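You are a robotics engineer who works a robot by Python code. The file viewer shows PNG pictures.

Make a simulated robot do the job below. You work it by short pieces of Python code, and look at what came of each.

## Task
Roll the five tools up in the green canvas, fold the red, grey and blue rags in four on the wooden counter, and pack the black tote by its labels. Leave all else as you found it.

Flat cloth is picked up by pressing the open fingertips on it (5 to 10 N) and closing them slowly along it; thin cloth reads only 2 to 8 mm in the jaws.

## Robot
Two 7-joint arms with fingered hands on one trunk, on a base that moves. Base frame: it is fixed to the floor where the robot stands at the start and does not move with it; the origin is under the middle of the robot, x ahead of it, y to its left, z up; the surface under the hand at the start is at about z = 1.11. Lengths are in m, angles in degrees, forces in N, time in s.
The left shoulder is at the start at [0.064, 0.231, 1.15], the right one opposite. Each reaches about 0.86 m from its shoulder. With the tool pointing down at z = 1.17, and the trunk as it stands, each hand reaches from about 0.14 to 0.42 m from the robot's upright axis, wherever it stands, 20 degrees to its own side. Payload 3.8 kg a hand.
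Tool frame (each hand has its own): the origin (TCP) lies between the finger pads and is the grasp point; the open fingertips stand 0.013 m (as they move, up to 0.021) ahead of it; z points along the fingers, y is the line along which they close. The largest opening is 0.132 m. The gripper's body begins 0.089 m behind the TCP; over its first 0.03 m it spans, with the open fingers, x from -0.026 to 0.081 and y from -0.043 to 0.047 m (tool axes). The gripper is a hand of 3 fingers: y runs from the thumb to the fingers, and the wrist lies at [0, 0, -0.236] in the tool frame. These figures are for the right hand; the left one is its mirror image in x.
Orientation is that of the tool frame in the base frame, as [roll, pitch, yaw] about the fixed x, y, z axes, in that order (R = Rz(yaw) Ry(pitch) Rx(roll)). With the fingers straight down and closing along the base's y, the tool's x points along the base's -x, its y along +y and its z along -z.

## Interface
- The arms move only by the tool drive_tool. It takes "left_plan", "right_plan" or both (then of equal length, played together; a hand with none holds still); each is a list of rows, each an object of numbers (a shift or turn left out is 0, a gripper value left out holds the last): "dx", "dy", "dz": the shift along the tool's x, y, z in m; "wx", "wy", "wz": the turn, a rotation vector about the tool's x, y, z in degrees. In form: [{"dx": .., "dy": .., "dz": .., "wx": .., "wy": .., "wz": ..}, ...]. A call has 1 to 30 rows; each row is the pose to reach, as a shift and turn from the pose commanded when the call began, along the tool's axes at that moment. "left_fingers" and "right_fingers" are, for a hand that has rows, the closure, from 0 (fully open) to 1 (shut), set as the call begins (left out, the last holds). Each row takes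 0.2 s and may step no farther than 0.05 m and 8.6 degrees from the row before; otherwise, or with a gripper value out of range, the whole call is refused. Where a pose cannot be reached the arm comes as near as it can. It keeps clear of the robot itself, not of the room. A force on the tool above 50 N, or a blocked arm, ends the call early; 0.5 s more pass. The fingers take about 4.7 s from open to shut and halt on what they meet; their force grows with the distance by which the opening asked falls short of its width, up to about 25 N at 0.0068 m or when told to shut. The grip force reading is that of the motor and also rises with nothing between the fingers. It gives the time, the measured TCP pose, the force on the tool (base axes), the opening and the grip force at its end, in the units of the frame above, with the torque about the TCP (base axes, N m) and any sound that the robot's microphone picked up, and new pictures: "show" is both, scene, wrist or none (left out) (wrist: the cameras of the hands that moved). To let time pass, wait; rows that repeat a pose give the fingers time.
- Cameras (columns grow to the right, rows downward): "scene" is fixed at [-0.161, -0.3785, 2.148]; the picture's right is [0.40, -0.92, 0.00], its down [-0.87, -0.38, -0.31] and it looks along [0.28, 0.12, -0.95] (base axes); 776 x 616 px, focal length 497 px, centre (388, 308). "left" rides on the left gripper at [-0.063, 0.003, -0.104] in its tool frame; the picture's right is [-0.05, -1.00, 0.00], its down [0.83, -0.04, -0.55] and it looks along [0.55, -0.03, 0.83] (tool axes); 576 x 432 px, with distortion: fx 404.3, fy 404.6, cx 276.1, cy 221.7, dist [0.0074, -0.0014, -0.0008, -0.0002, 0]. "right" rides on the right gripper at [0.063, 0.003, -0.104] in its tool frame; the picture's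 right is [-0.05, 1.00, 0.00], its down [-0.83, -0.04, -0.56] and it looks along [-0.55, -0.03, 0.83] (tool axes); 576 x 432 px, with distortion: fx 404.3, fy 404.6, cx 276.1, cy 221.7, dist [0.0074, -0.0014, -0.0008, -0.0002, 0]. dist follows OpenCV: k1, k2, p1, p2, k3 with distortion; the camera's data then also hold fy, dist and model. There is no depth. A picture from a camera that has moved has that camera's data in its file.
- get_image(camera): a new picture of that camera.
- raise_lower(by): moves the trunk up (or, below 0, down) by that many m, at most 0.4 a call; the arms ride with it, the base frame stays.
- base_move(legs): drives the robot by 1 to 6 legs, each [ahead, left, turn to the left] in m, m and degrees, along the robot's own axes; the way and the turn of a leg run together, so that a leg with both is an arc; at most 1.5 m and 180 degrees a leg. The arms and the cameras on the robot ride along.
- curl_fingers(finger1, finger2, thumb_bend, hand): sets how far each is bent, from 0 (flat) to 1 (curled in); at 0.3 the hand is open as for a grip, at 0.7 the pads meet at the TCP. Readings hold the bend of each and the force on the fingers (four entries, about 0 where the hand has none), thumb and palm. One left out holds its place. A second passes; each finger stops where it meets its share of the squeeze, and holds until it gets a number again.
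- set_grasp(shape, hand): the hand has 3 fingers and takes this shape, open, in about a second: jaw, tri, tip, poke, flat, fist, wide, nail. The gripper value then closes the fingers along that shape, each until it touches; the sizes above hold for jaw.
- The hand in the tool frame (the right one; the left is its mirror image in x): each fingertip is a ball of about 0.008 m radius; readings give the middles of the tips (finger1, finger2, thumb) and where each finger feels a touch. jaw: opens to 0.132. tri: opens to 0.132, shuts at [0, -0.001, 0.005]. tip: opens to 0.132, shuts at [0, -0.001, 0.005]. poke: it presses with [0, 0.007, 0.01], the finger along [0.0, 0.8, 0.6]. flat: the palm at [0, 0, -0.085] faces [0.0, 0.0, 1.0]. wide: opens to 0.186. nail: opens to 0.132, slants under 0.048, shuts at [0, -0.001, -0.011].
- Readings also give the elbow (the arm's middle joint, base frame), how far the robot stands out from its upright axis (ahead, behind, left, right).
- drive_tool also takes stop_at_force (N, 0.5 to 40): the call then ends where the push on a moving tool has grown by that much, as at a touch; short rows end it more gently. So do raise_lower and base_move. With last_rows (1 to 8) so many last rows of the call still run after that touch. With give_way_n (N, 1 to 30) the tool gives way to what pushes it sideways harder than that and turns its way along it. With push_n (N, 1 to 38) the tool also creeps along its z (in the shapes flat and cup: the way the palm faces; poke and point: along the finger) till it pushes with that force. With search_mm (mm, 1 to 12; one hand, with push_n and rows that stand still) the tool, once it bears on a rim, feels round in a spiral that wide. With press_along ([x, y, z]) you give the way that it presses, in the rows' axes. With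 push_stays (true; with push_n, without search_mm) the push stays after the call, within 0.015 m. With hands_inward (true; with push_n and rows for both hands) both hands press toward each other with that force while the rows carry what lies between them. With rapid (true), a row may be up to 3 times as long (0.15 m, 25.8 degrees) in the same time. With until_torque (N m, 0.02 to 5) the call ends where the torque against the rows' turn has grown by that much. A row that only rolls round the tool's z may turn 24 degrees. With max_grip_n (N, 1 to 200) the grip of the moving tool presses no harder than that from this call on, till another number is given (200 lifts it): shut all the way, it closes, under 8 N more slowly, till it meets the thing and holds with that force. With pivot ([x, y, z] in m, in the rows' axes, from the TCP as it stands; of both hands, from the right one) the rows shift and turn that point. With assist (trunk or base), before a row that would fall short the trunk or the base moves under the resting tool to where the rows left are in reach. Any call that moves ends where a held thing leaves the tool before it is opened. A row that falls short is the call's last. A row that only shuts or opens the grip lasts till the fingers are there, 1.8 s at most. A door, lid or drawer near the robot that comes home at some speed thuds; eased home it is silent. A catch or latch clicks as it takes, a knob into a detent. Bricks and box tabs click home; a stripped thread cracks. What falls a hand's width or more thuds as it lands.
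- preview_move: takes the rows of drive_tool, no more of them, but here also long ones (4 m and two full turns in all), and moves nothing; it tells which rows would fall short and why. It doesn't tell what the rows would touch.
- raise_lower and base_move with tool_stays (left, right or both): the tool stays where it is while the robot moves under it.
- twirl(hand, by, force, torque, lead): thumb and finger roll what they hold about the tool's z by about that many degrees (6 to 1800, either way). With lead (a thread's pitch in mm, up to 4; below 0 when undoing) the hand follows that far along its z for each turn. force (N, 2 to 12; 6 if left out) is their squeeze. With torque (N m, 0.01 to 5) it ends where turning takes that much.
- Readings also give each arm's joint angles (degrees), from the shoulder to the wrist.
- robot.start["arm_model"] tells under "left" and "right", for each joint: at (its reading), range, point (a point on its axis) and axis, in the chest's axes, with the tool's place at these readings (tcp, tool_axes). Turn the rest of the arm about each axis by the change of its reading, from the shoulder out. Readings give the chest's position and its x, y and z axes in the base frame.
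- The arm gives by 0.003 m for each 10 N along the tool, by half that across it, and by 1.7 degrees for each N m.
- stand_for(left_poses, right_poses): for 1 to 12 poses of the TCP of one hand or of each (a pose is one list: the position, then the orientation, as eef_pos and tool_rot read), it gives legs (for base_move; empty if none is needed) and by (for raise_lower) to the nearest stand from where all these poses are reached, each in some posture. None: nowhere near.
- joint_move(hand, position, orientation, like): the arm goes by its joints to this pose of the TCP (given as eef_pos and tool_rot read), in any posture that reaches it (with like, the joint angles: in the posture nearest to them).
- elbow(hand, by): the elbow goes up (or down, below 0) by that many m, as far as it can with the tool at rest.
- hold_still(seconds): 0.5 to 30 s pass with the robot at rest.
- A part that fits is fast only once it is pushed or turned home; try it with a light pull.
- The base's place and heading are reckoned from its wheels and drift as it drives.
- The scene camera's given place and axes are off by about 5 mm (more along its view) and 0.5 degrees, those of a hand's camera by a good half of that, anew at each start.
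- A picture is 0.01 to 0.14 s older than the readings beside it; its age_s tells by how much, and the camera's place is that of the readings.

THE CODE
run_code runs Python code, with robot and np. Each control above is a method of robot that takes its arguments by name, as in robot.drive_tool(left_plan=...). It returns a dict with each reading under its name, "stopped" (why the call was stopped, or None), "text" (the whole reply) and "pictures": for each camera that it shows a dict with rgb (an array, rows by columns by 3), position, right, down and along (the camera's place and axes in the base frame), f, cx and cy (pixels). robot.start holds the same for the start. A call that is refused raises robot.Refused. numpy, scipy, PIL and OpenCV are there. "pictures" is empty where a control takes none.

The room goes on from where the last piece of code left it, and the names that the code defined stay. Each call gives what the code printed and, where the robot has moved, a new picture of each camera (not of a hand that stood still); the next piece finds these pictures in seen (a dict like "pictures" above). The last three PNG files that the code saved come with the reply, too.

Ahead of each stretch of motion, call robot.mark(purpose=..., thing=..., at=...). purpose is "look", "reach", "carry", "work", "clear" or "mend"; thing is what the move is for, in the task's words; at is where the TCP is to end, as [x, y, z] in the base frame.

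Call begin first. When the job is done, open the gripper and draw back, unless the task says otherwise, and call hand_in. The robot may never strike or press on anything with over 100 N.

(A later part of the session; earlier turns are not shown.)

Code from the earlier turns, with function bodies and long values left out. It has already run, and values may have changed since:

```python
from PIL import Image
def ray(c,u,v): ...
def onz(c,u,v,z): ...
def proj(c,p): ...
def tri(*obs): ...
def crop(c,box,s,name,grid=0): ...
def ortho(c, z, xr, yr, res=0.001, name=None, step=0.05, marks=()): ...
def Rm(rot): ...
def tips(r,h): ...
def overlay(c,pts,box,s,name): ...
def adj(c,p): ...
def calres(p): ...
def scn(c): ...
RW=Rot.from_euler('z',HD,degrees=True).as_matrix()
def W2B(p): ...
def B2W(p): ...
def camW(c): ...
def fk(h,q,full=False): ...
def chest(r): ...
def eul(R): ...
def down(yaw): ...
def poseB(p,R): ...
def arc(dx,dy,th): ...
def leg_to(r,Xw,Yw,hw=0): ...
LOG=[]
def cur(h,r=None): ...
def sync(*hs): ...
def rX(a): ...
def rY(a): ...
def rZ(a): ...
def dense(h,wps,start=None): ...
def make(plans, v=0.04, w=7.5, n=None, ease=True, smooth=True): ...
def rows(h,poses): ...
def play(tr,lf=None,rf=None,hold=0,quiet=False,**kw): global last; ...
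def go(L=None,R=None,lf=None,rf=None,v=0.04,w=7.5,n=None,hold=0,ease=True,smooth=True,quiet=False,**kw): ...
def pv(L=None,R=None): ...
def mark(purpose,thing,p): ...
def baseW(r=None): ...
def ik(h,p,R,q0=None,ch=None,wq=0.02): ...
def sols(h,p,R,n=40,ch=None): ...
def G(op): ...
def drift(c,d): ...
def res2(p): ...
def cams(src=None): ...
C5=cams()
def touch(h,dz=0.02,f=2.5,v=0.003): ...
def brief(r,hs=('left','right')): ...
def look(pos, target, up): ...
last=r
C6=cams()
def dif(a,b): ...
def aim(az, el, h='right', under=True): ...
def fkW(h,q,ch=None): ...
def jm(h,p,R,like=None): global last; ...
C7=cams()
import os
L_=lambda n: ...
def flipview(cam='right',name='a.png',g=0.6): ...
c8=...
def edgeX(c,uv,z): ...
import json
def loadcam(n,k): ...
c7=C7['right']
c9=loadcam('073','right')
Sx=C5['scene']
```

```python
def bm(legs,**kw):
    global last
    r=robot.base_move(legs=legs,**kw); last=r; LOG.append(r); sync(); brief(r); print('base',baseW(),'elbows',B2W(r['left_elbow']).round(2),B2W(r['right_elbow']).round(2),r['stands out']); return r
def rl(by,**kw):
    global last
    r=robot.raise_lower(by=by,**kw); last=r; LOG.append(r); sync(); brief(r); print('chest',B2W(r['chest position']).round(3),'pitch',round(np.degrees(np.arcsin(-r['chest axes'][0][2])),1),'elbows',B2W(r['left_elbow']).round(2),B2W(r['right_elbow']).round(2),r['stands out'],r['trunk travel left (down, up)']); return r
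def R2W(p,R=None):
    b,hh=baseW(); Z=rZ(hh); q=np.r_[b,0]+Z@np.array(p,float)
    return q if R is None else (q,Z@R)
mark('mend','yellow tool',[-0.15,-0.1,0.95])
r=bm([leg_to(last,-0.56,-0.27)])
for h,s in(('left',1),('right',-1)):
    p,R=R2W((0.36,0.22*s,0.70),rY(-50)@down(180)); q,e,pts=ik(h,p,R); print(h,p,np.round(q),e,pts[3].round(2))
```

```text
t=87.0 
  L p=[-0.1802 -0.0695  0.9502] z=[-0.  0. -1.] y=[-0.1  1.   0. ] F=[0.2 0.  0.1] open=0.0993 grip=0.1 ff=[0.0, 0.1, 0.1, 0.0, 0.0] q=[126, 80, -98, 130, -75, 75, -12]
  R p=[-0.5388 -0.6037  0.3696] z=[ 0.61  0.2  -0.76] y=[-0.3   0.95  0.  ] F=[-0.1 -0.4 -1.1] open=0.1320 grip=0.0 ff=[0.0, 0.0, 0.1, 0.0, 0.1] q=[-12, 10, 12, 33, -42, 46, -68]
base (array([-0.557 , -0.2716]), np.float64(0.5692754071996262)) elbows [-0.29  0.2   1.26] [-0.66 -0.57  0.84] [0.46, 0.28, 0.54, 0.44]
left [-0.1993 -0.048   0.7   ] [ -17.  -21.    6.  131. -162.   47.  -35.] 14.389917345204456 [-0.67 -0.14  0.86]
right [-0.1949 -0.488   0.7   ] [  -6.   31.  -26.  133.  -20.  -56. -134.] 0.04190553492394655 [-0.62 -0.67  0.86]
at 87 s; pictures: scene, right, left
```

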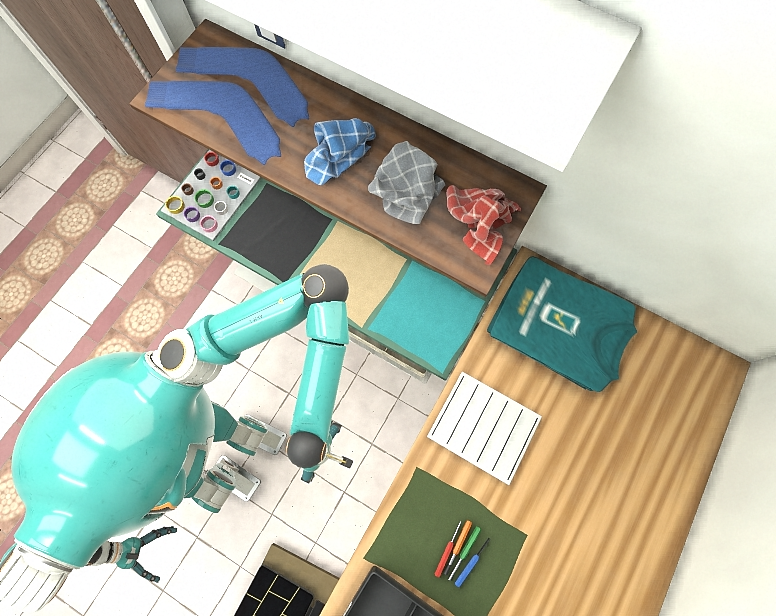

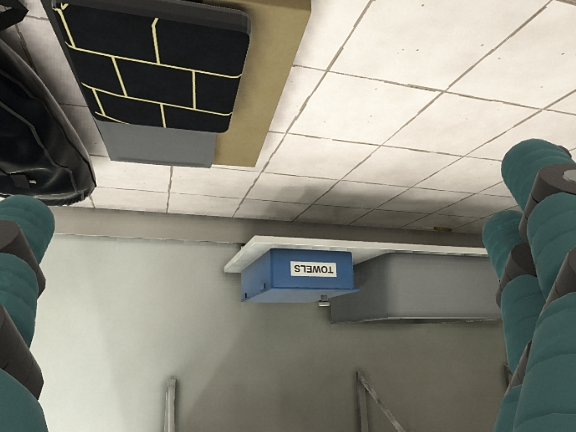

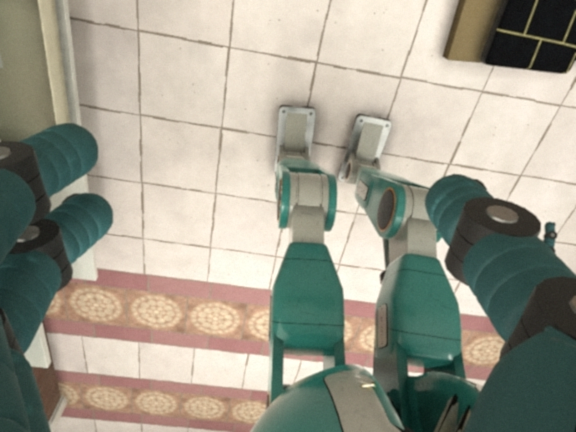

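```python
c10=cams()['right']
crop(c10,(210,190,490,290),5,'a.png',10)
print('shelf corner low',tri((c8,167,215.5),(c10,255,235.3)))
print('towel label',tri((c8,274,249.5),(c10,336,262.5)),tri((c8,216,247.5),(c10,291,261)))
print('tool',onz(c10,434,228,0.007),onz(c10,452,229.5,0.007))
for h,s in(('left',1),('right',-1)):
  for pr,Rr in [((0.33,0.30*s,0.72),rY(-25)@down(180)),((0.30,0.28*s,0.68),rY(-15)@down(180))]:
    p,R=R2W(pr,Rr); print(h,p)
    for m,q,e in sols(h,p,R,20)[:4]: print('  ',round(m),np.round(q).astype(int),np.round(e,2))
```

```text
shelf corner low (array([ 0.213 , -0.4394,  0.1836]), [0.0008736806914259182, 0.0008736806914259288])
towel label (array([ 0.2668, -0.2223,  0.232 ]), [0.0010866365743084868, 0.0010866365743085532]) (array([ 0.2532, -0.344 ,  0.2331]), [0.0007810979232238418, 0.0007810979232239305])
tool [0.6822 0.3997 0.007 ] [0.6921 0.492  0.007 ]
left [-0.23    0.0317  0.72  ]
   3 [  4 -11  20 141   4 -98 159] [-0.58 -0.08  0.81]
   3 [  14   75  -35  141   23  -69 -109] [-0.48  0.28  1.01]
   2 [ 105   75 -145  141    2  -57  -52] [-0.28  0.21  1.16]
left [-0.2598  0.0114  0.68  ]
   8 [   9   58  -27  136 -153   82   55] [-0.51  0.24  0.93]
   6 [  80   78 -115  138   20  -58  -73] [-0.31  0.24  1.1 ]
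   5 [   4  -18   19  136   -5 -100  155] [-0.58 -0.11  0.81]
   2 [  87   75 -124  138 -162   56  112] [-0.29  0.23  1.11]
right [-0.2241 -0.5683  0.72  ]
   5 [  -2   39   -4  139   22  -85 -149] [-0.58 -0.71  0.88]
   4 [   3   60  -17  140 -155   75   52] [-0.53 -0.78  0.95]
   4 [  3  -5  18 140   8 -98 165] [-0.58 -0.49  0.8 ]
   3 [  33   85  -58  141 -160   62   85] [-0.42 -0.82  1.07]
right [-0.2543 -0.5486  0.68  ]
   8 [   5   50  -19  136 -153   85   45] [-0.54 -0.75  0.9 ]
   8 [   6   54  -22  136   28  -83 -131] [-0.52 -0.76  0.92]
   7 [  29   76  -54  137 -151   69   75] [-0.43 -0.81  1.01]
   7 [  36   78  -62  137   28  -67 -100] [-0.41 -0.81  1.03]
at 87 s; pictures: a.png
```

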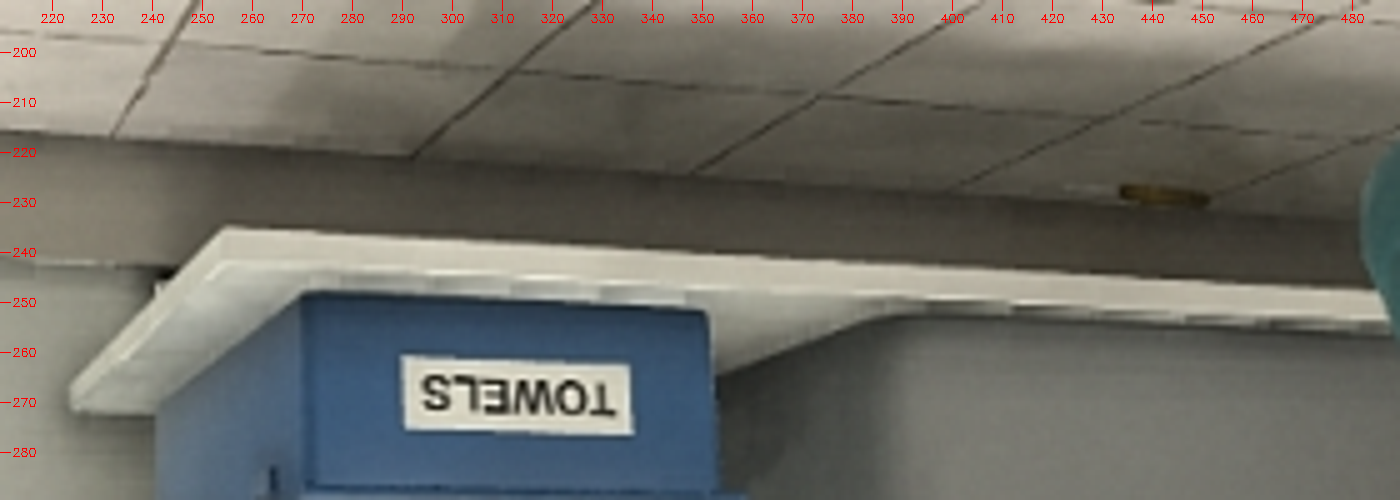

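```python
pR,RR=R2W((0.22,-0.33,0.64),rY(-10)@down(140)); pL,RL=R2W((0.22,0.33,0.64),rY(-10)@down(150))
for h,p,R in(('right',pR,RR),('left',pL,RL)):
    q,e,pts=ik(h,p,R); print(h,np.round(q),e,pts[3].round(2))
midL=R2W((0.33,0.30,0.78),down(120)); midR=R2W((0.13,-0.34,0.5),rY(-25)@down(125))
t=pv(L=[midL,(pL,RL)],R=[midR,(pR,RR)])
```

```text
right [ -14.   12.   10.  133. -162.   90.   38.] 0.07328180435106124 [-0.67 -0.58  0.85]
left [  31.   85.  -75.  136. -162.   55.   57.] 0.12354465074732048 [-0.44  0.29  1.06]
every row is in reach
left fingertips at the last pose, as now bent (base frame): [[-0.006, -0.061, 0.627], [-0.025, -0.047, 0.624], [-0.084, -0.146, 0.644]]
right fingertips at the last pose, as now bent (base frame): [[-0.661, 0.03, 0.624], [-0.644, 0.013, 0.627], [-0.76, -0.079, 0.646]]
at 87 s; pictures: scene
```

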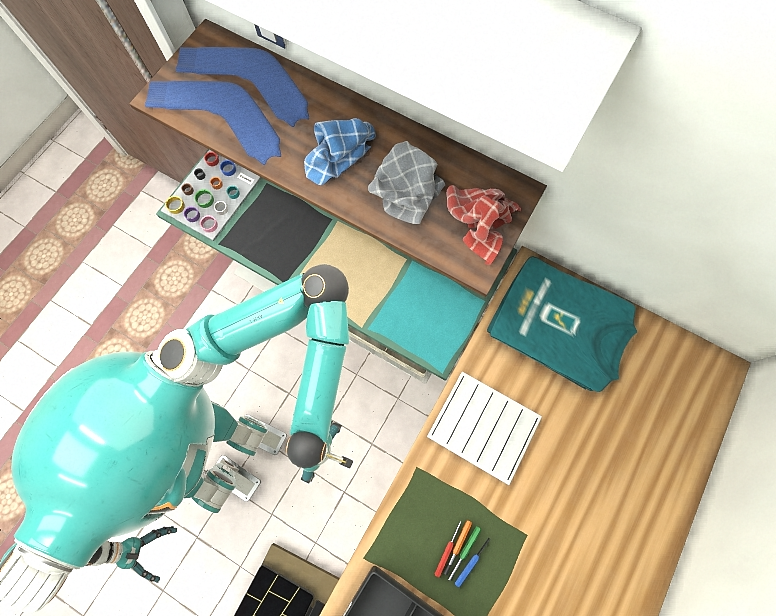

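```python
mark('mend','yellow tool',pR)
r=go(L=[midL,(pL,RL)],R=[midR,(pR,RR)],rf=G(0.05)); print(B2W(r['left_elbow']).round(2),B2W(r['right_elbow']).round(2),r['stands out'])
if not r['bad']:
    mark('mend','tray, to fetch the yellow tool',[-0.22,-0.05,0.64])
    r=bm([leg_to(last,-0.55,-0.25,90)])
```

```text
t=89.8 
  L p=[-0.3397  0.06    0.6397] z=[ 0.17  0.   -0.98] y=[-0.86  0.49 -0.15] F=[ 0.2 -0.1 -0.2] open=0.0993 grip=0.1 ff=[0.0, 0.0, 0.0, 0.1, 0.1] q=[38, 85, -83, 136, -164, 54, 60]
  R p=[-0.3348 -0.6     0.6407] z=[ 0.17  0.   -0.98] y=[-0.76  0.63 -0.13] F=[-0.1  0.2 -0.7] open=0.0498 grip=0.1 ff=[0.0, 0.0, 0.0, 0.0, 0.0] q=[11, 81, -51, 135, 23, -57, -67]
[-0.42  0.28  1.06] [-0.48 -0.82  1.04] [0.28, 0.28, 0.62, 0.62]
t=93.9 
  L p=[-0.884  -0.0403  0.6394] z=[-0.01  0.17 -0.98] y=[-0.47 -0.87 -0.15] F=[-0.1 -0.1  0.1] open=0.0993 grip=0.1 ff=[0.1, 0.0, 0.0, 0.0, 0.0] q=[38, 85, -84, 136, -164, 54, 60]
  R p=[-0.225  -0.0133  0.6402] z=[-0.01  0.17 -0.98] y=[-0.61 -0.78 -0.13] F=[-0.3 -0.  -0.9] open=0.0498 grip=0.0 ff=[0.0, 0.1, 0.1, 0.1, 0.1] q=[11, 81, -51, 135, 23, -57, -67]
base (array([-0.5499, -0.2492]), np.float64(92.06927540719963)) elbows [-1.11 -0.13  1.06] [ 0.   -0.15  1.04] [0.28, 0.28, 0.62, 0.62]
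at 94 s; pictures: scene, right, left
```

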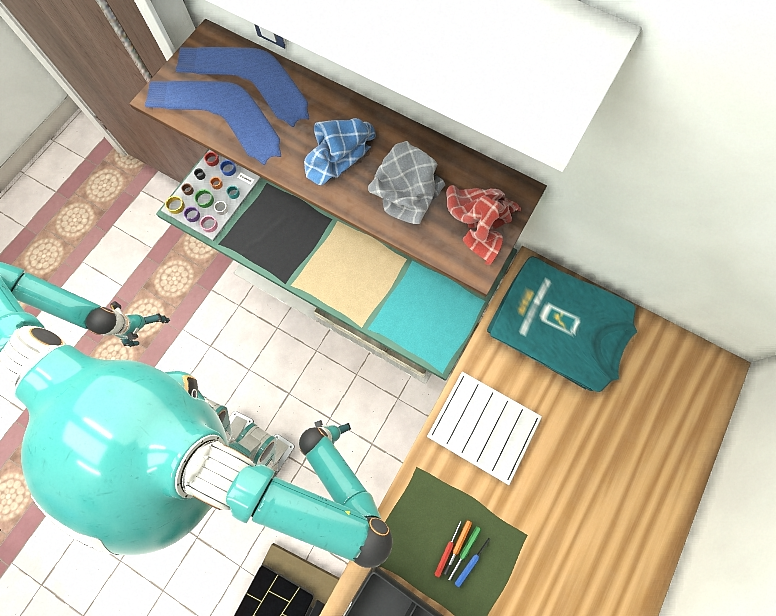

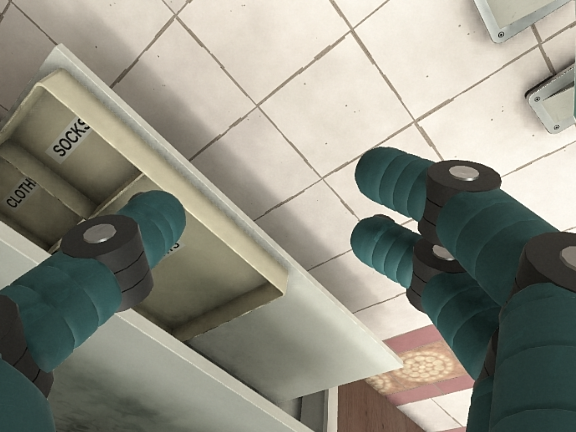

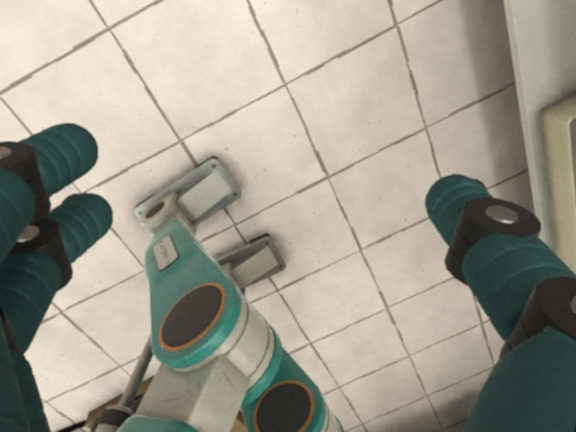

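```python
def elb(h,by):
    global last
    r=robot.elbow(hand=h,by=by); last=r; LOG.append(r); brief(r,[h]); print('elbow',B2W(r[h+'_elbow']).round(3),r['stands out']); return r
r=elb('right',-0.19); r=elb('left',-0.19)
```

```text
t=96.4 
  R p=[-0.2247 -0.0134  0.6401] z=[-0.01  0.17 -0.99] y=[-0.61 -0.78 -0.13] F=[-0.3  0.2 -1. ] open=0.0498 grip=0.1 ff=[0.1, 0.1, 0.0, 0.0, 0.0] q=[-15, 17, 7, 133, 20, -89, -137]
elbow [-0.204 -0.351  0.856] [0.28, 0.28, 0.62, 0.41]
t=99.3 
  L p=[-0.8845 -0.0402  0.6395] z=[-0.01  0.17 -0.99] y=[-0.47 -0.87 -0.15] F=[ 0.  -0.1 -0.1] open=0.0993 grip=0.2 ff=[0.0, 0.0, 0.0, 0.0, 0.0] q=[-16, 29, 0, 134, -158, 84, -14]
elbow [-0.942 -0.374  0.88 ] [0.28, 0.28, 0.47, 0.41]
at 99 s; pictures: scene
```

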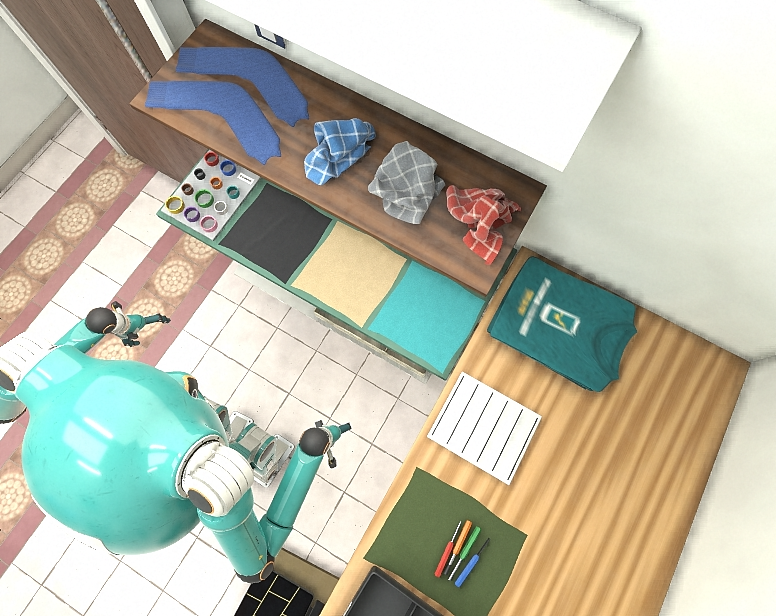

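```python
mark('mend','tray, to fetch the yellow tool',[-0.225,-0.013,0.24])
r=rl(-0.4)
print(r['text'][-500:])
g=robot.get_image(camera='left'); Image.fromarray(g['pictures']['left']['rgb']).save('a.png')
g=robot.get_image(camera='right'); Image.fromarray(g['pictures']['right']['rgb']).save('b.png')
```

```text
t=105.4 
  L p=[-0.8838 -0.0398  0.2396] z=[-0.01  0.17 -0.99] y=[-0.47 -0.87 -0.14] F=[ 0.  -0.1  0.1] open=0.0993 grip=0.0 ff=[0.0, 0.1, 0.0, 0.0, 0.0] q=[-14, 32, 3, 142, -163, 68, -8]
  R p=[-0.2244 -0.0138  0.2406] z=[-0.01  0.17 -0.98] y=[-0.61 -0.78 -0.13] F=[-0.2 -0.  -1. ] open=0.0498 grip=0.0 ff=[0.0, 0.1, 0.0, 0.0, 0.0] q=[-14, 58, -7, 142, 13, -60, -90]
chest [-0.554 -0.119  0.725] pitch 47.6 elbows [-0.96 -0.35  0.56] [-0.04 -0.24  0.62] [0.3, 0.3, 0.49, 0.6] [-0.024, 0.458]
ger forces: [0.0, 0.1, 0.0, 0.0, 0.0, 0.0]
right_fingertips: [[0.012, 0.0332, 0.0048], [-0.012, 0.0322, 0.005], [-0.0001, -0.0351, 0.0033]]
right_joint angles: [-13.5, 58.0, -7.3, 141.7, 12.9, -59.6, -90.4]
right_elbow: [-0.3809, -0.367, 0.6179]
trunk travel left (down, up): [-0.024, 0.458]
robot x, y, heading: [-0.3326, 0.1455, -4.8]
stands out: [0.3, 0.3, 0.49, 0.6]
chest position: [-0.2025, 0.1342, 0.7246]
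chest axes: [[0.6718, -0.0548, -0.7387], [0.0812, 0.9967, 0.0], [0.7363, -0.06, 0.674]]
at 105 s; pictures: scene, right, left, a.png, b.png
```

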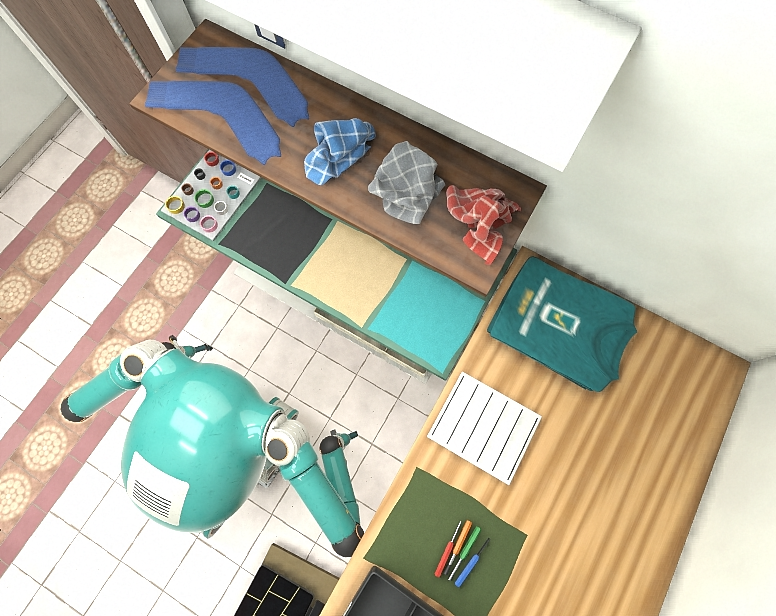

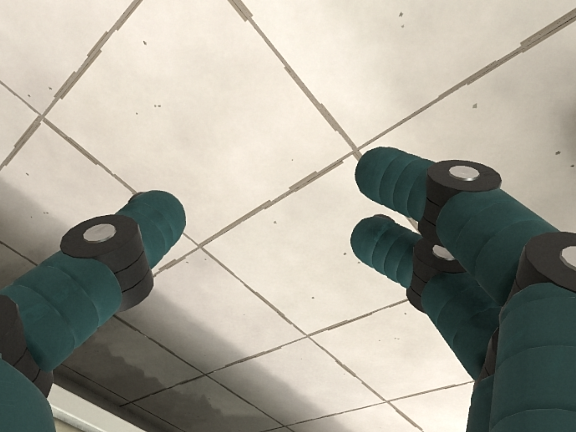

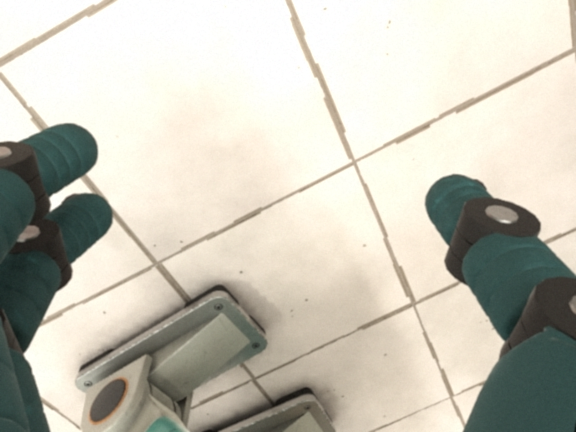

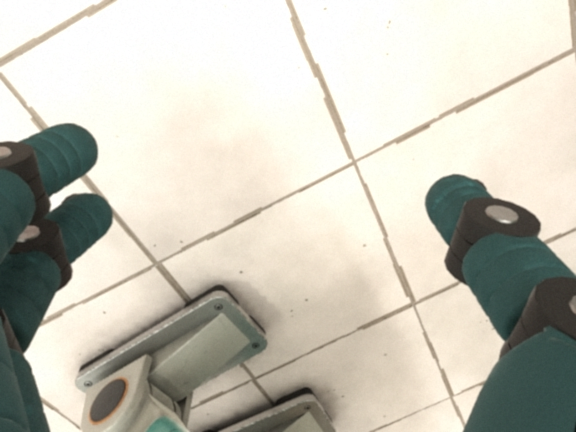

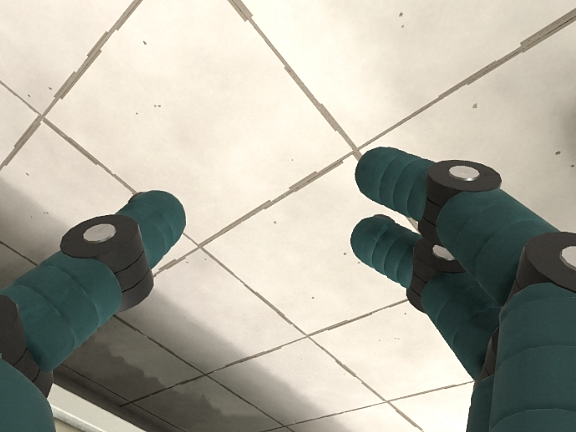

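```python
Rw=rX(30)@down(90)   # fingers on the +Y side, hand leaning back toward -Y
print(Rw)
q,e,pts=ik('right',(-0.33,0.34,0.21),Rw); print(np.round(q),e,pts[3].round(2),pts[5].round(2))
for m,q,e in sols('right',(-0.33,0.34,0.21),Rw,25)[:6]: print('  ',round(m),np.round(q).astype(int),np.round(e,2))
def chestAt(X,Y,hd=90,z=0.70,pitch=48.5,ahead=0.135):
    Z=rZ(hd); return W2B(np.r_[X,Y,0]+Z@[ahead,0,z]), RW@Z@rY(pitch)
ch=chestAt(-0.33,-0.11)
for p in [(0.22,0.29,0.03),(-0.08,0.25,0.03)]:
  for yaw in (0,180):
    print(p,yaw)
    for m,q,e in sols('right',p,rY(-37)@down(yaw),25,ch)[:4]: print('  ',round(m),np.round(q).astype(int),np.round(e,2))
```

```text
[[-1.     0.     0.   ]
 [ 0.     0.866  0.5  ]
 [ 0.     0.5   -0.866]]
[ 46.  -0.  16. 106.  -4. -72.  -3.] 0.02098486972043382 [-0.34 -0.07  0.38] [-0.33  0.22  0.41]
   38 [ 44  17   1 106   3 -72  17] [-0.25 -0.07  0.39]
   37 [ 54  52 -34 107  15 -66  59] [-0.11  0.02  0.47]
   36 [ 88  69 -84 108  18 -56  95] [-0.1   0.14  0.59]
   2 [  75   67  -67  108 -162   59  -96] [-0.09  0.1   0.55]
   2 [ 58 -21  41 107 -12 -69 -29] [-0.46 -0.05  0.41]
   2 [126 -21 139 107 -15 -52 -98] [-0.55  0.14  0.6 ]
(0.22, 0.29, 0.03) 0
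   47 [ 39  24  13  69 -19 -64  99] [0.02 0.04 0.37]
   42 [ 42  50 -30  69   8 -66 130] [0.12 0.09 0.44]
   25 [  86   61 -119   70 -139   48   -5] [0.11 0.25 0.51]
   22 [  49    5   48   70  142   52 -105] [-0.07  0.07  0.36]
(0.22, 0.29, 0.03) 180
   53 [ 55  61 -61  70  23 -62 -32] [0.14 0.15 0.47]
   50 [ 74  64 -97  70  34 -54 -15] [0.13 0.21 0.5 ]
   23 [ 88   2 124  70 126  17  21] [-0.14  0.24  0.42]
   23 [  57    0   65   70  -46  -45 -116] [-0.11  0.11  0.36]
(-0.08, 0.25, 0.03) 0
   26 [ 39   3 -14  78 -38 -87 124] [-0.1   0.01  0.36]
   24 [  84   34 -103   79 -140   85    6] [-0.02  0.26  0.43]
   18 [ 49  24 -44  79  -8 -97 147] [-0.02  0.09  0.36]
   12 [ 102   24 -135   79   63  -67 -160] [-0.09  0.32  0.48]
(-0.08, 0.25, 0.03) 180
   31 [  86   34 -106   79   43  -84    7] [-0.02  0.27  0.44]
   26 [ 39   6 -17  78 -35 -89 -54] [-0.09  0.02  0.36]
   18 [ 39   6 -18  78 146  89 126] [-0.09  0.02  0.36]
   11 [ 100   26 -132   79 -120   69 -161] [-0.08  0.31  0.47]
at 105 s; pictures: none, as the robot has not moved
```

```python
mark('mend','tray, to fetch the yellow tool',[-0.33,0.34,0.21])
r=go(R=[((-0.28,0.14,0.30),rX(20)@down(160)),((-0.33,0.27,0.32),Rw)],rf=G(0.055)); print(B2W(r['right_elbow']).round(2))
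```

```text
OFF right 0.2664 124.5
t=106.8 right hand out of reach, approached as far as the arm can: row 4 (row 4: joint 4 at its end (1 is at the shoulder); short by 0.019 m and 7.0 degrees)
  R p=[-0.238   0.0279  0.2575] z=[-0.03  0.21 -0.98] y=[-0.83 -0.55 -0.1 ] F=[-0.1 -0.  -1.1] open=0.0550 grip=0.0 ff=[0.1, 0.1, 0.0, 0.0, 0.0] q=[-8, 48, 0, 144, 20, -68, -85]
[-0.07 -0.26  0.57]
at 107 s; pictures: scene, right
```

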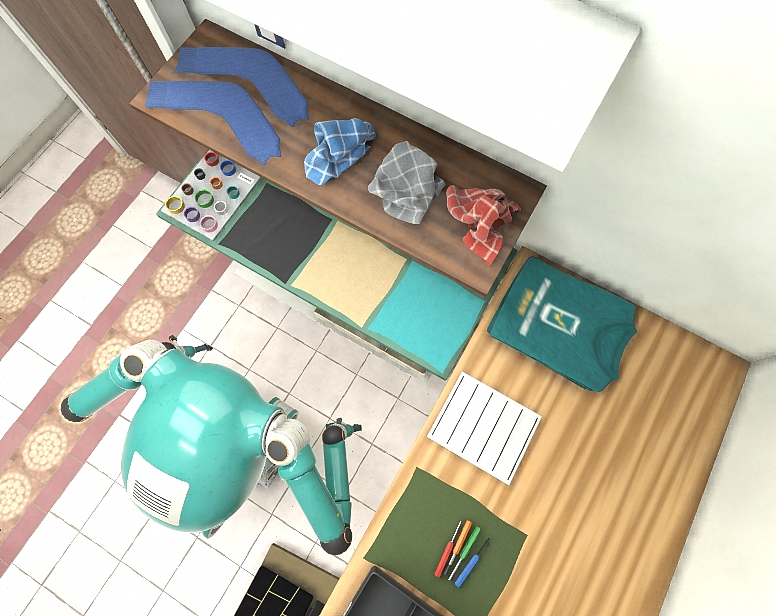

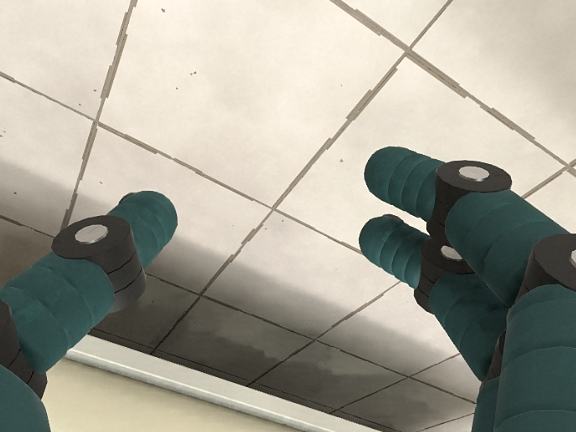

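```python
def check(tr):
    N=len(next(iter(tr.values()))); idx=sorted(set(np.linspace(0,N-1,min(N,30)).round().astype(int)))
    t=robot.preview_move(**{h+'_plan':rows(h,[tt[i] for i in idx]) for h,tt in tr.items()})['text']
    if 'fall short' in t:
        print('PREVIEW (%d rows):'%len(idx),'\n'.join(l[:330] for l in t.split('\n') if 'fingertips' not in l)); return False
    return True
class Short(Exception): pass
def go(L=None,R=None,lf=None,rf=None,v=0.04,w=7.5,n=None,hold=0,ease=True,smooth=True,quiet=False,chk=True,dry=False,**kw):
    plans={}
    if L is not None: plans['left']=L
    if R is not None: plans['right']=R
    tr=make(plans,v,w,n,ease,smooth)
    if dry: ok=check(tr); print('dry',ok,len(next(iter(tr.values())))); return ok
    if chk and len(next(iter(tr.values())))>2 and not check(tr): raise Short()
    return play(tr,lf,rf,hold,quiet,**kw)
r=go(R=[((-0.25,0.17,0.25),rX(20)@down(180)),((-0.30,0.255,0.28),rX(28)@down(130)),((-0.33,0.28,0.31),Rw)]); print(B2W(r['right_elbow']).round(2))
```

```text
t=111.0 
  R p=[-0.3298  0.2798  0.3112] z=[ 0.    0.5  -0.87] y=[0.   0.87 0.5 ] F=[ 0.3 -0.1 -1.3] open=0.0550 grip=0.1 ff=[0.0, 0.0, 0.1, 0.1, 0.1] q=[41, -3, 14, 132, -5, -92, -5]
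[-0.35 -0.11  0.38]
at 111 s; pictures: scene, right
```

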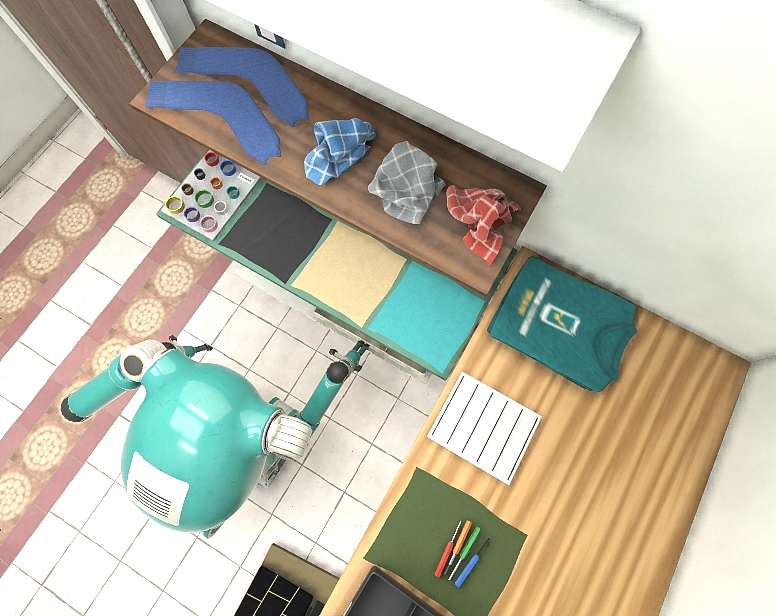

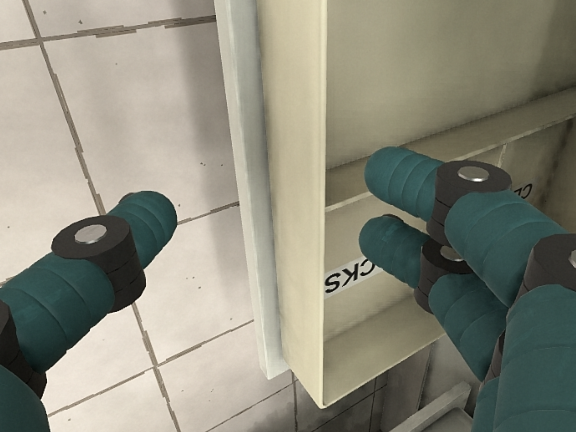

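```python
fs=sorted(f[:3] for f in os.listdir('pics') if f.endswith('right.png')); 
for n in fs[-8:]: print(n,loadcam(n,'right')['position'])
cA=[loadcam(n,'right') for n in fs[-8:] if loadcam(n,'right')['position'][2]>0.7][-1]
cB=cams()['right']; TRAY_SCENE0=cams()['scene']['rgb'].copy()
crop(cA,(0,20,330,360),4,'a.png',20); crop(cB,(200,150,576,432),3.5,'b.png',20)
```

```text
088 [-0.6498 -0.6359  0.409 ]
090 [-0.6498 -0.6359  0.409 ]
093 [-0.1769 -0.0712  0.7354]
096 [-0.1766 -0.0713  0.7359]
099 [-0.1766 -0.0717  0.3358]
100 [-0.1766 -0.0717  0.3358]
102 [-0.2032 -0.0467  0.3469]
105 [-0.3932  0.2305  0.4029]
at 111 s; pictures: a.png, b.png
```

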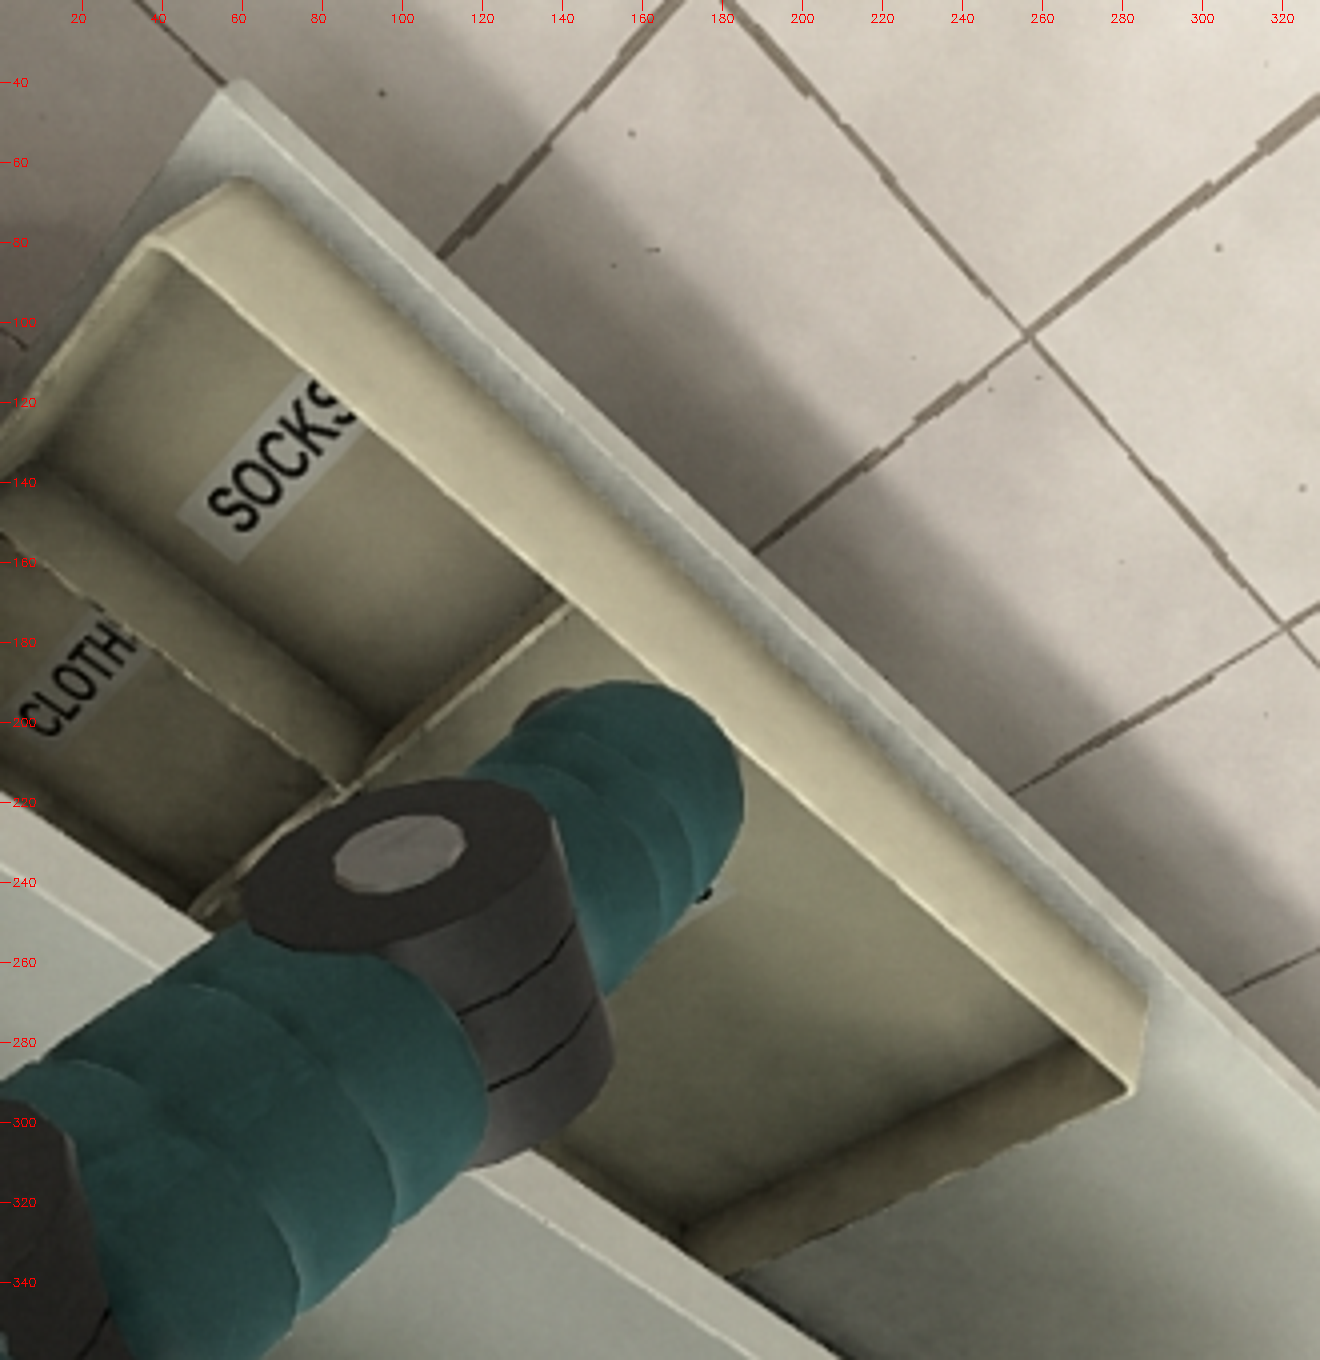

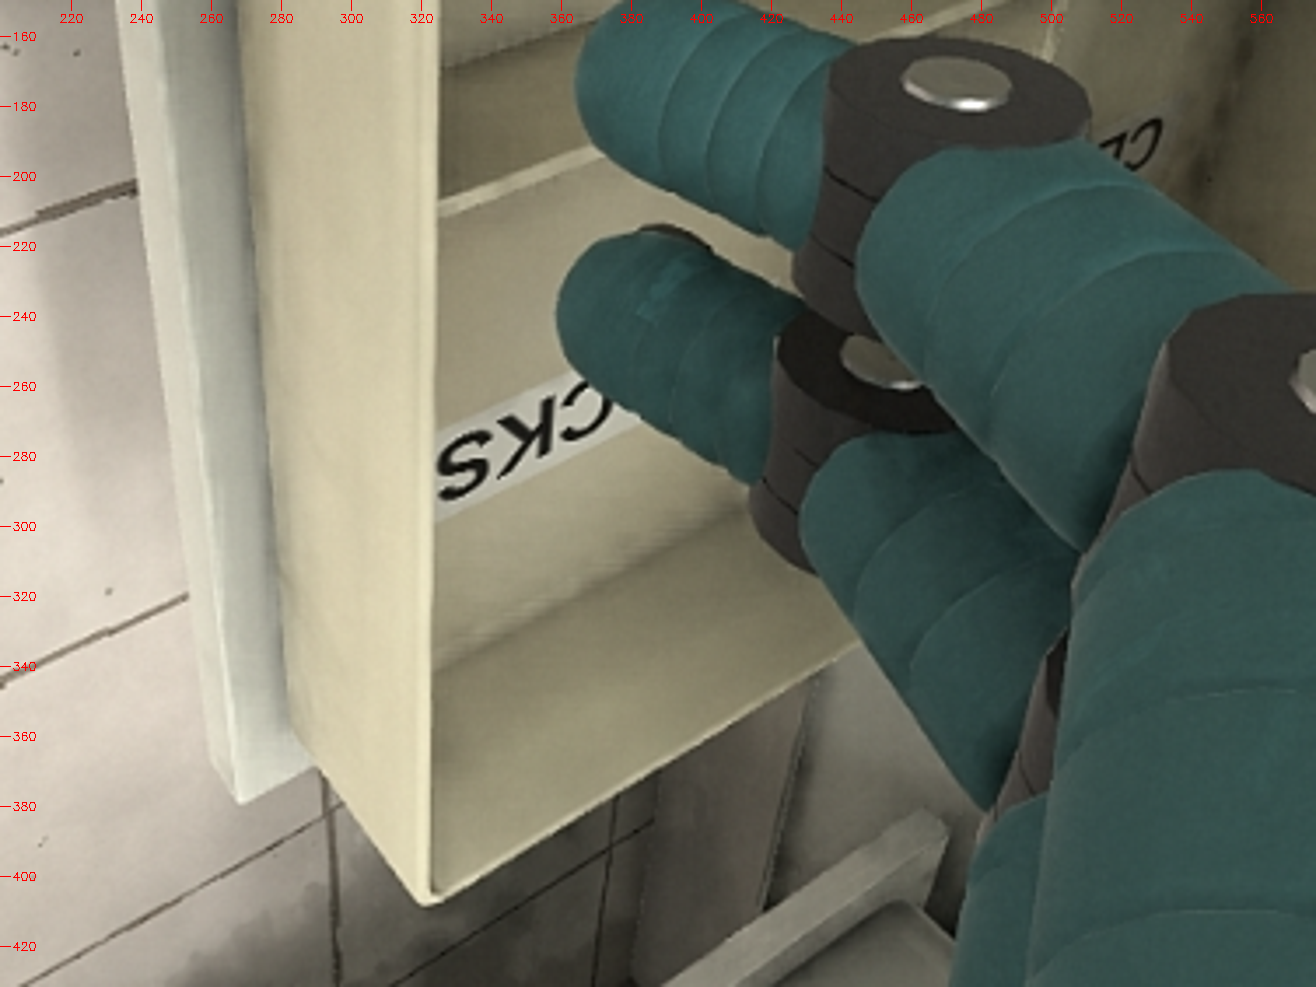

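```python
print('FR top',tri((cA,37,80),(cB,322,407.5)))
print('shelf corner',tri((cA,55,42),(cB,268,379)))
print('CLOTH C',tri((cA,7,201),(cB,530,187)))
zr=tri((cA,37,80),(cB,322,407.5))[0][2]
print('rim',onz(cB,323.5,5,zr),onz(cB,323,200,zr),onz(cB,322,390,zr),'|',onz(cA,282,293,zr),onz(cA,143,170,zr),onz(cA,184,339,zr),onz(cA,0,138,zr))
print('mid shelf edge',[onz(cA,*uv,0.49) for uv in [(0,234),(180,358)]])
```

```text
FR top (array([-0.0833,  0.3452,  0.252 ]), [0.0024956009818861828, 0.0024956009818862027])
shelf corner (array([-0.0618,  0.3261,  0.1912]), [0.0013799314202709268, 0.0013799314202708002])
CLOTH C (array([-0.1481,  0.6845,  0.1868]), [0.0007030017204067649, 0.0007030017204068843])
rim [-0.3734  0.339   0.252 ] [-0.2813  0.3402  0.252 ] [-0.1105  0.3418  0.252 ] | [-0.587   0.3509  0.252 ] [-0.2571  0.3462  0.252 ] [-0.5888  0.6385  0.252 ] [-0.0893  0.4814  0.252 ]
mid shelf edge [array([-0.178 ,  0.3143,  0.49  ]), array([-0.4101,  0.3251,  0.49  ])]
at 111 s; pictures: none, as the robot has not moved
```

```python
r=go(R=[((-0.326,0.322,0.282),Rw),((-0.326,0.336,0.25),Rw)],rf=G(0.03),v=0.025,quiet=True)
r=go(R=[((-0.326,0.3375,0.213),Rw)],rf=G(0.016),v=0.005,ease=False,stop_at_force=3)
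```

```text
t=114.2 STOPPED: stopped in row 5 (right hand): the force on the tool changed by as much as was asked; the commanded pose now l 
  R p=[-0.3261  0.3366  0.2351] z=[ 0.    0.5  -0.87] y=[-0.    0.87  0.5 ] F=[ 0.4 -0.1 -1. ] open=0.0158 grip=0.0 ff=[0.2, 0.0, 0.0, 0.1, 0.0] q=[46, 0, 16, 111, -4, -77, -4]
at 114 s; pictures: scene, right
```

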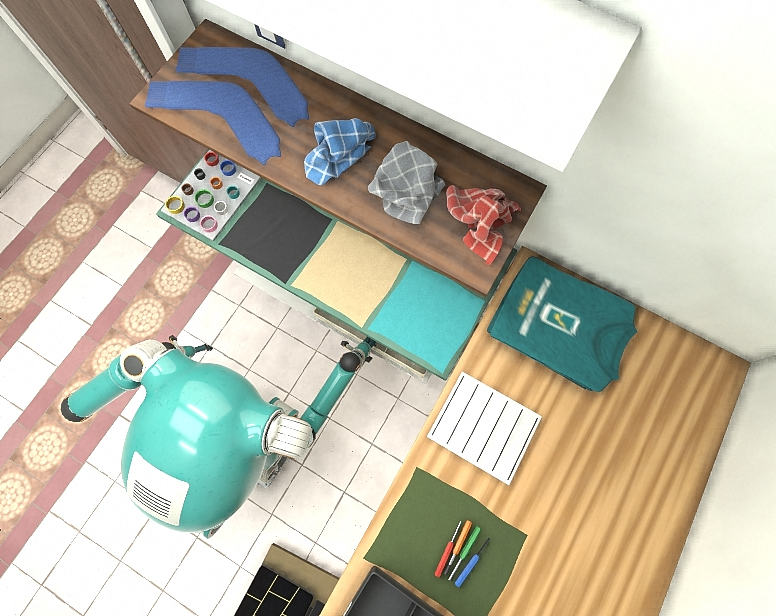

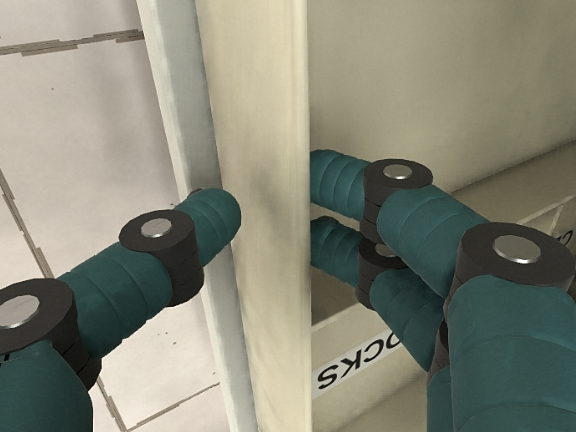

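```python
r=go(R=[((-0.326,0.3405,0.232),Rw),((-0.326,0.3405,0.2135),Rw)],v=0.005,ease=False,stop_at_force=3,smooth=False)
if not r['stopped']:
    r=go(R=[None],rf=1.0,n=1,hold=3,max_grip_n=200); print(r['right_wrist_torque'],r['right_fingertips'])
```

```text
t=115.6 
  R p=[-0.3267  0.3409  0.2137] z=[ 0.    0.5  -0.87] y=[-0.    0.87  0.5 ] F=[ 0.1 -0.1 -1.1] open=0.0158 grip=0.1 ff=[0.1, 0.1, 0.0, 0.0, 0.0] q=[46, 0, 16, 107, -3, -73, -4]
t=117.8 
  R p=[-0.3268  0.3406  0.2129] z=[ 0.    0.5  -0.87] y=[-0.    0.87  0.5 ] F=[ 0.1  0.1 -2.4] open=0.0027 grip=24.7 ff=[10.7, 10.8, 0.0, 0.1, 21.2] q=[46, 0, 16, 107, -3, -73, -4]
[-0.01, 0.02, -0.01] [[0.0126, 0.0086, 0.0048], [-0.0124, 0.008, 0.0052], [0.0001, -0.0077, 0.0032]]
at 118 s; pictures: scene, right
```

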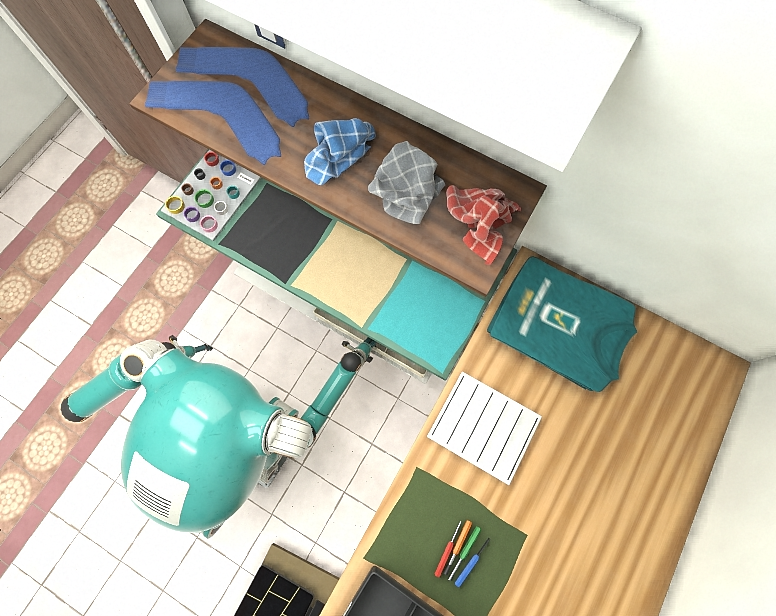

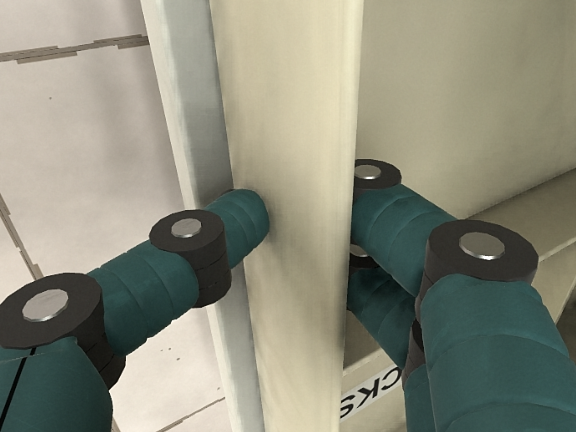

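```python
TRAY_GRIP=cur('right')
def tq(h): return (np.array(last[h+'_wrist_torque'])@RW).round(2)
r=go(R=[((-0.326,0.335,0.220),Rw),((-0.326,0.30,0.222),Rw)],v=0.005,ease=False,stop_at_force=7); print(tq('right'))
if not r['stopped']:
    r=go(R=[((-0.326,0.28,0.226),rX(42)@down(90))],w=3,hold=2); print(tq('right'),r['right_fingertips'])
```

```text
t=120.7 
  R p=[-0.3256  0.3001  0.2222] z=[-0.    0.5  -0.87] y=[0.   0.87 0.5 ] F=[-0.2 -0.6 -5.8] open=0.0025 grip=24.8 ff=[11.6, 11.1, 0.0, 0.0, 23.0] q=[40, -2, 15, 115, -3, -74, -4]
[-0.06 -0.05 -0.05]
t=122.4 
  R p=[-0.3261  0.2797  0.224 ] z=[-0.    0.64 -0.77] y=[0.   0.77 0.64] F=[ 0.7  0.3 -9.3] open=0.0037 grip=25.1 ff=[21.1, 20.7, 0.0, 0.0, 43.7] q=[30, -5, 12, 118, -2, -58, -5]
[-1.48  0.04  0.07] [[0.0122, 0.0088, 0.0052], [-0.0123, 0.0093, 0.0043], [0.0001, -0.0088, 0.0034]]
at 122 s; pictures: scene, right
```

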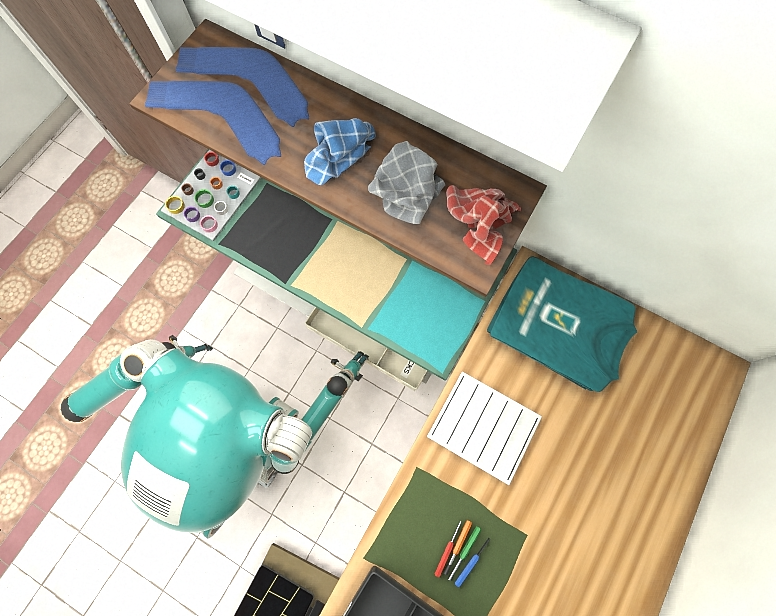

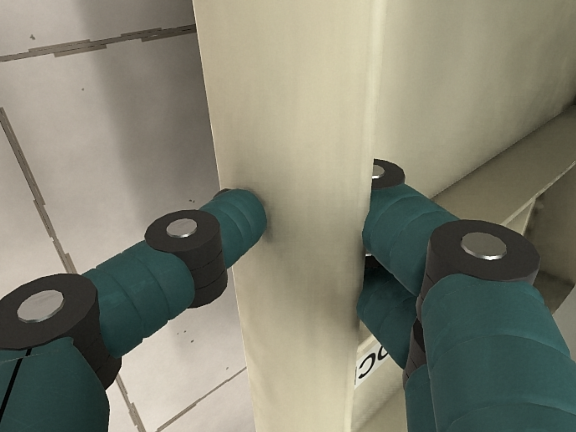

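```python
cB=cams()['right']; crop(cB,(180,0,576,432),3,'a.png',20)
def onx(c,u,v,x):
    o,d=ray(c,u,v); return o+d*(x-o[0])/d[0]
def ony(c,u,v,y):
    o,d=ray(c,u,v); return o+d*(y-o[1])/d[1]
crop(cams()['scene'],(280,280,460,420),7,'b.png',10)
```

```text
at 122 s; pictures: a.png, b.png
```

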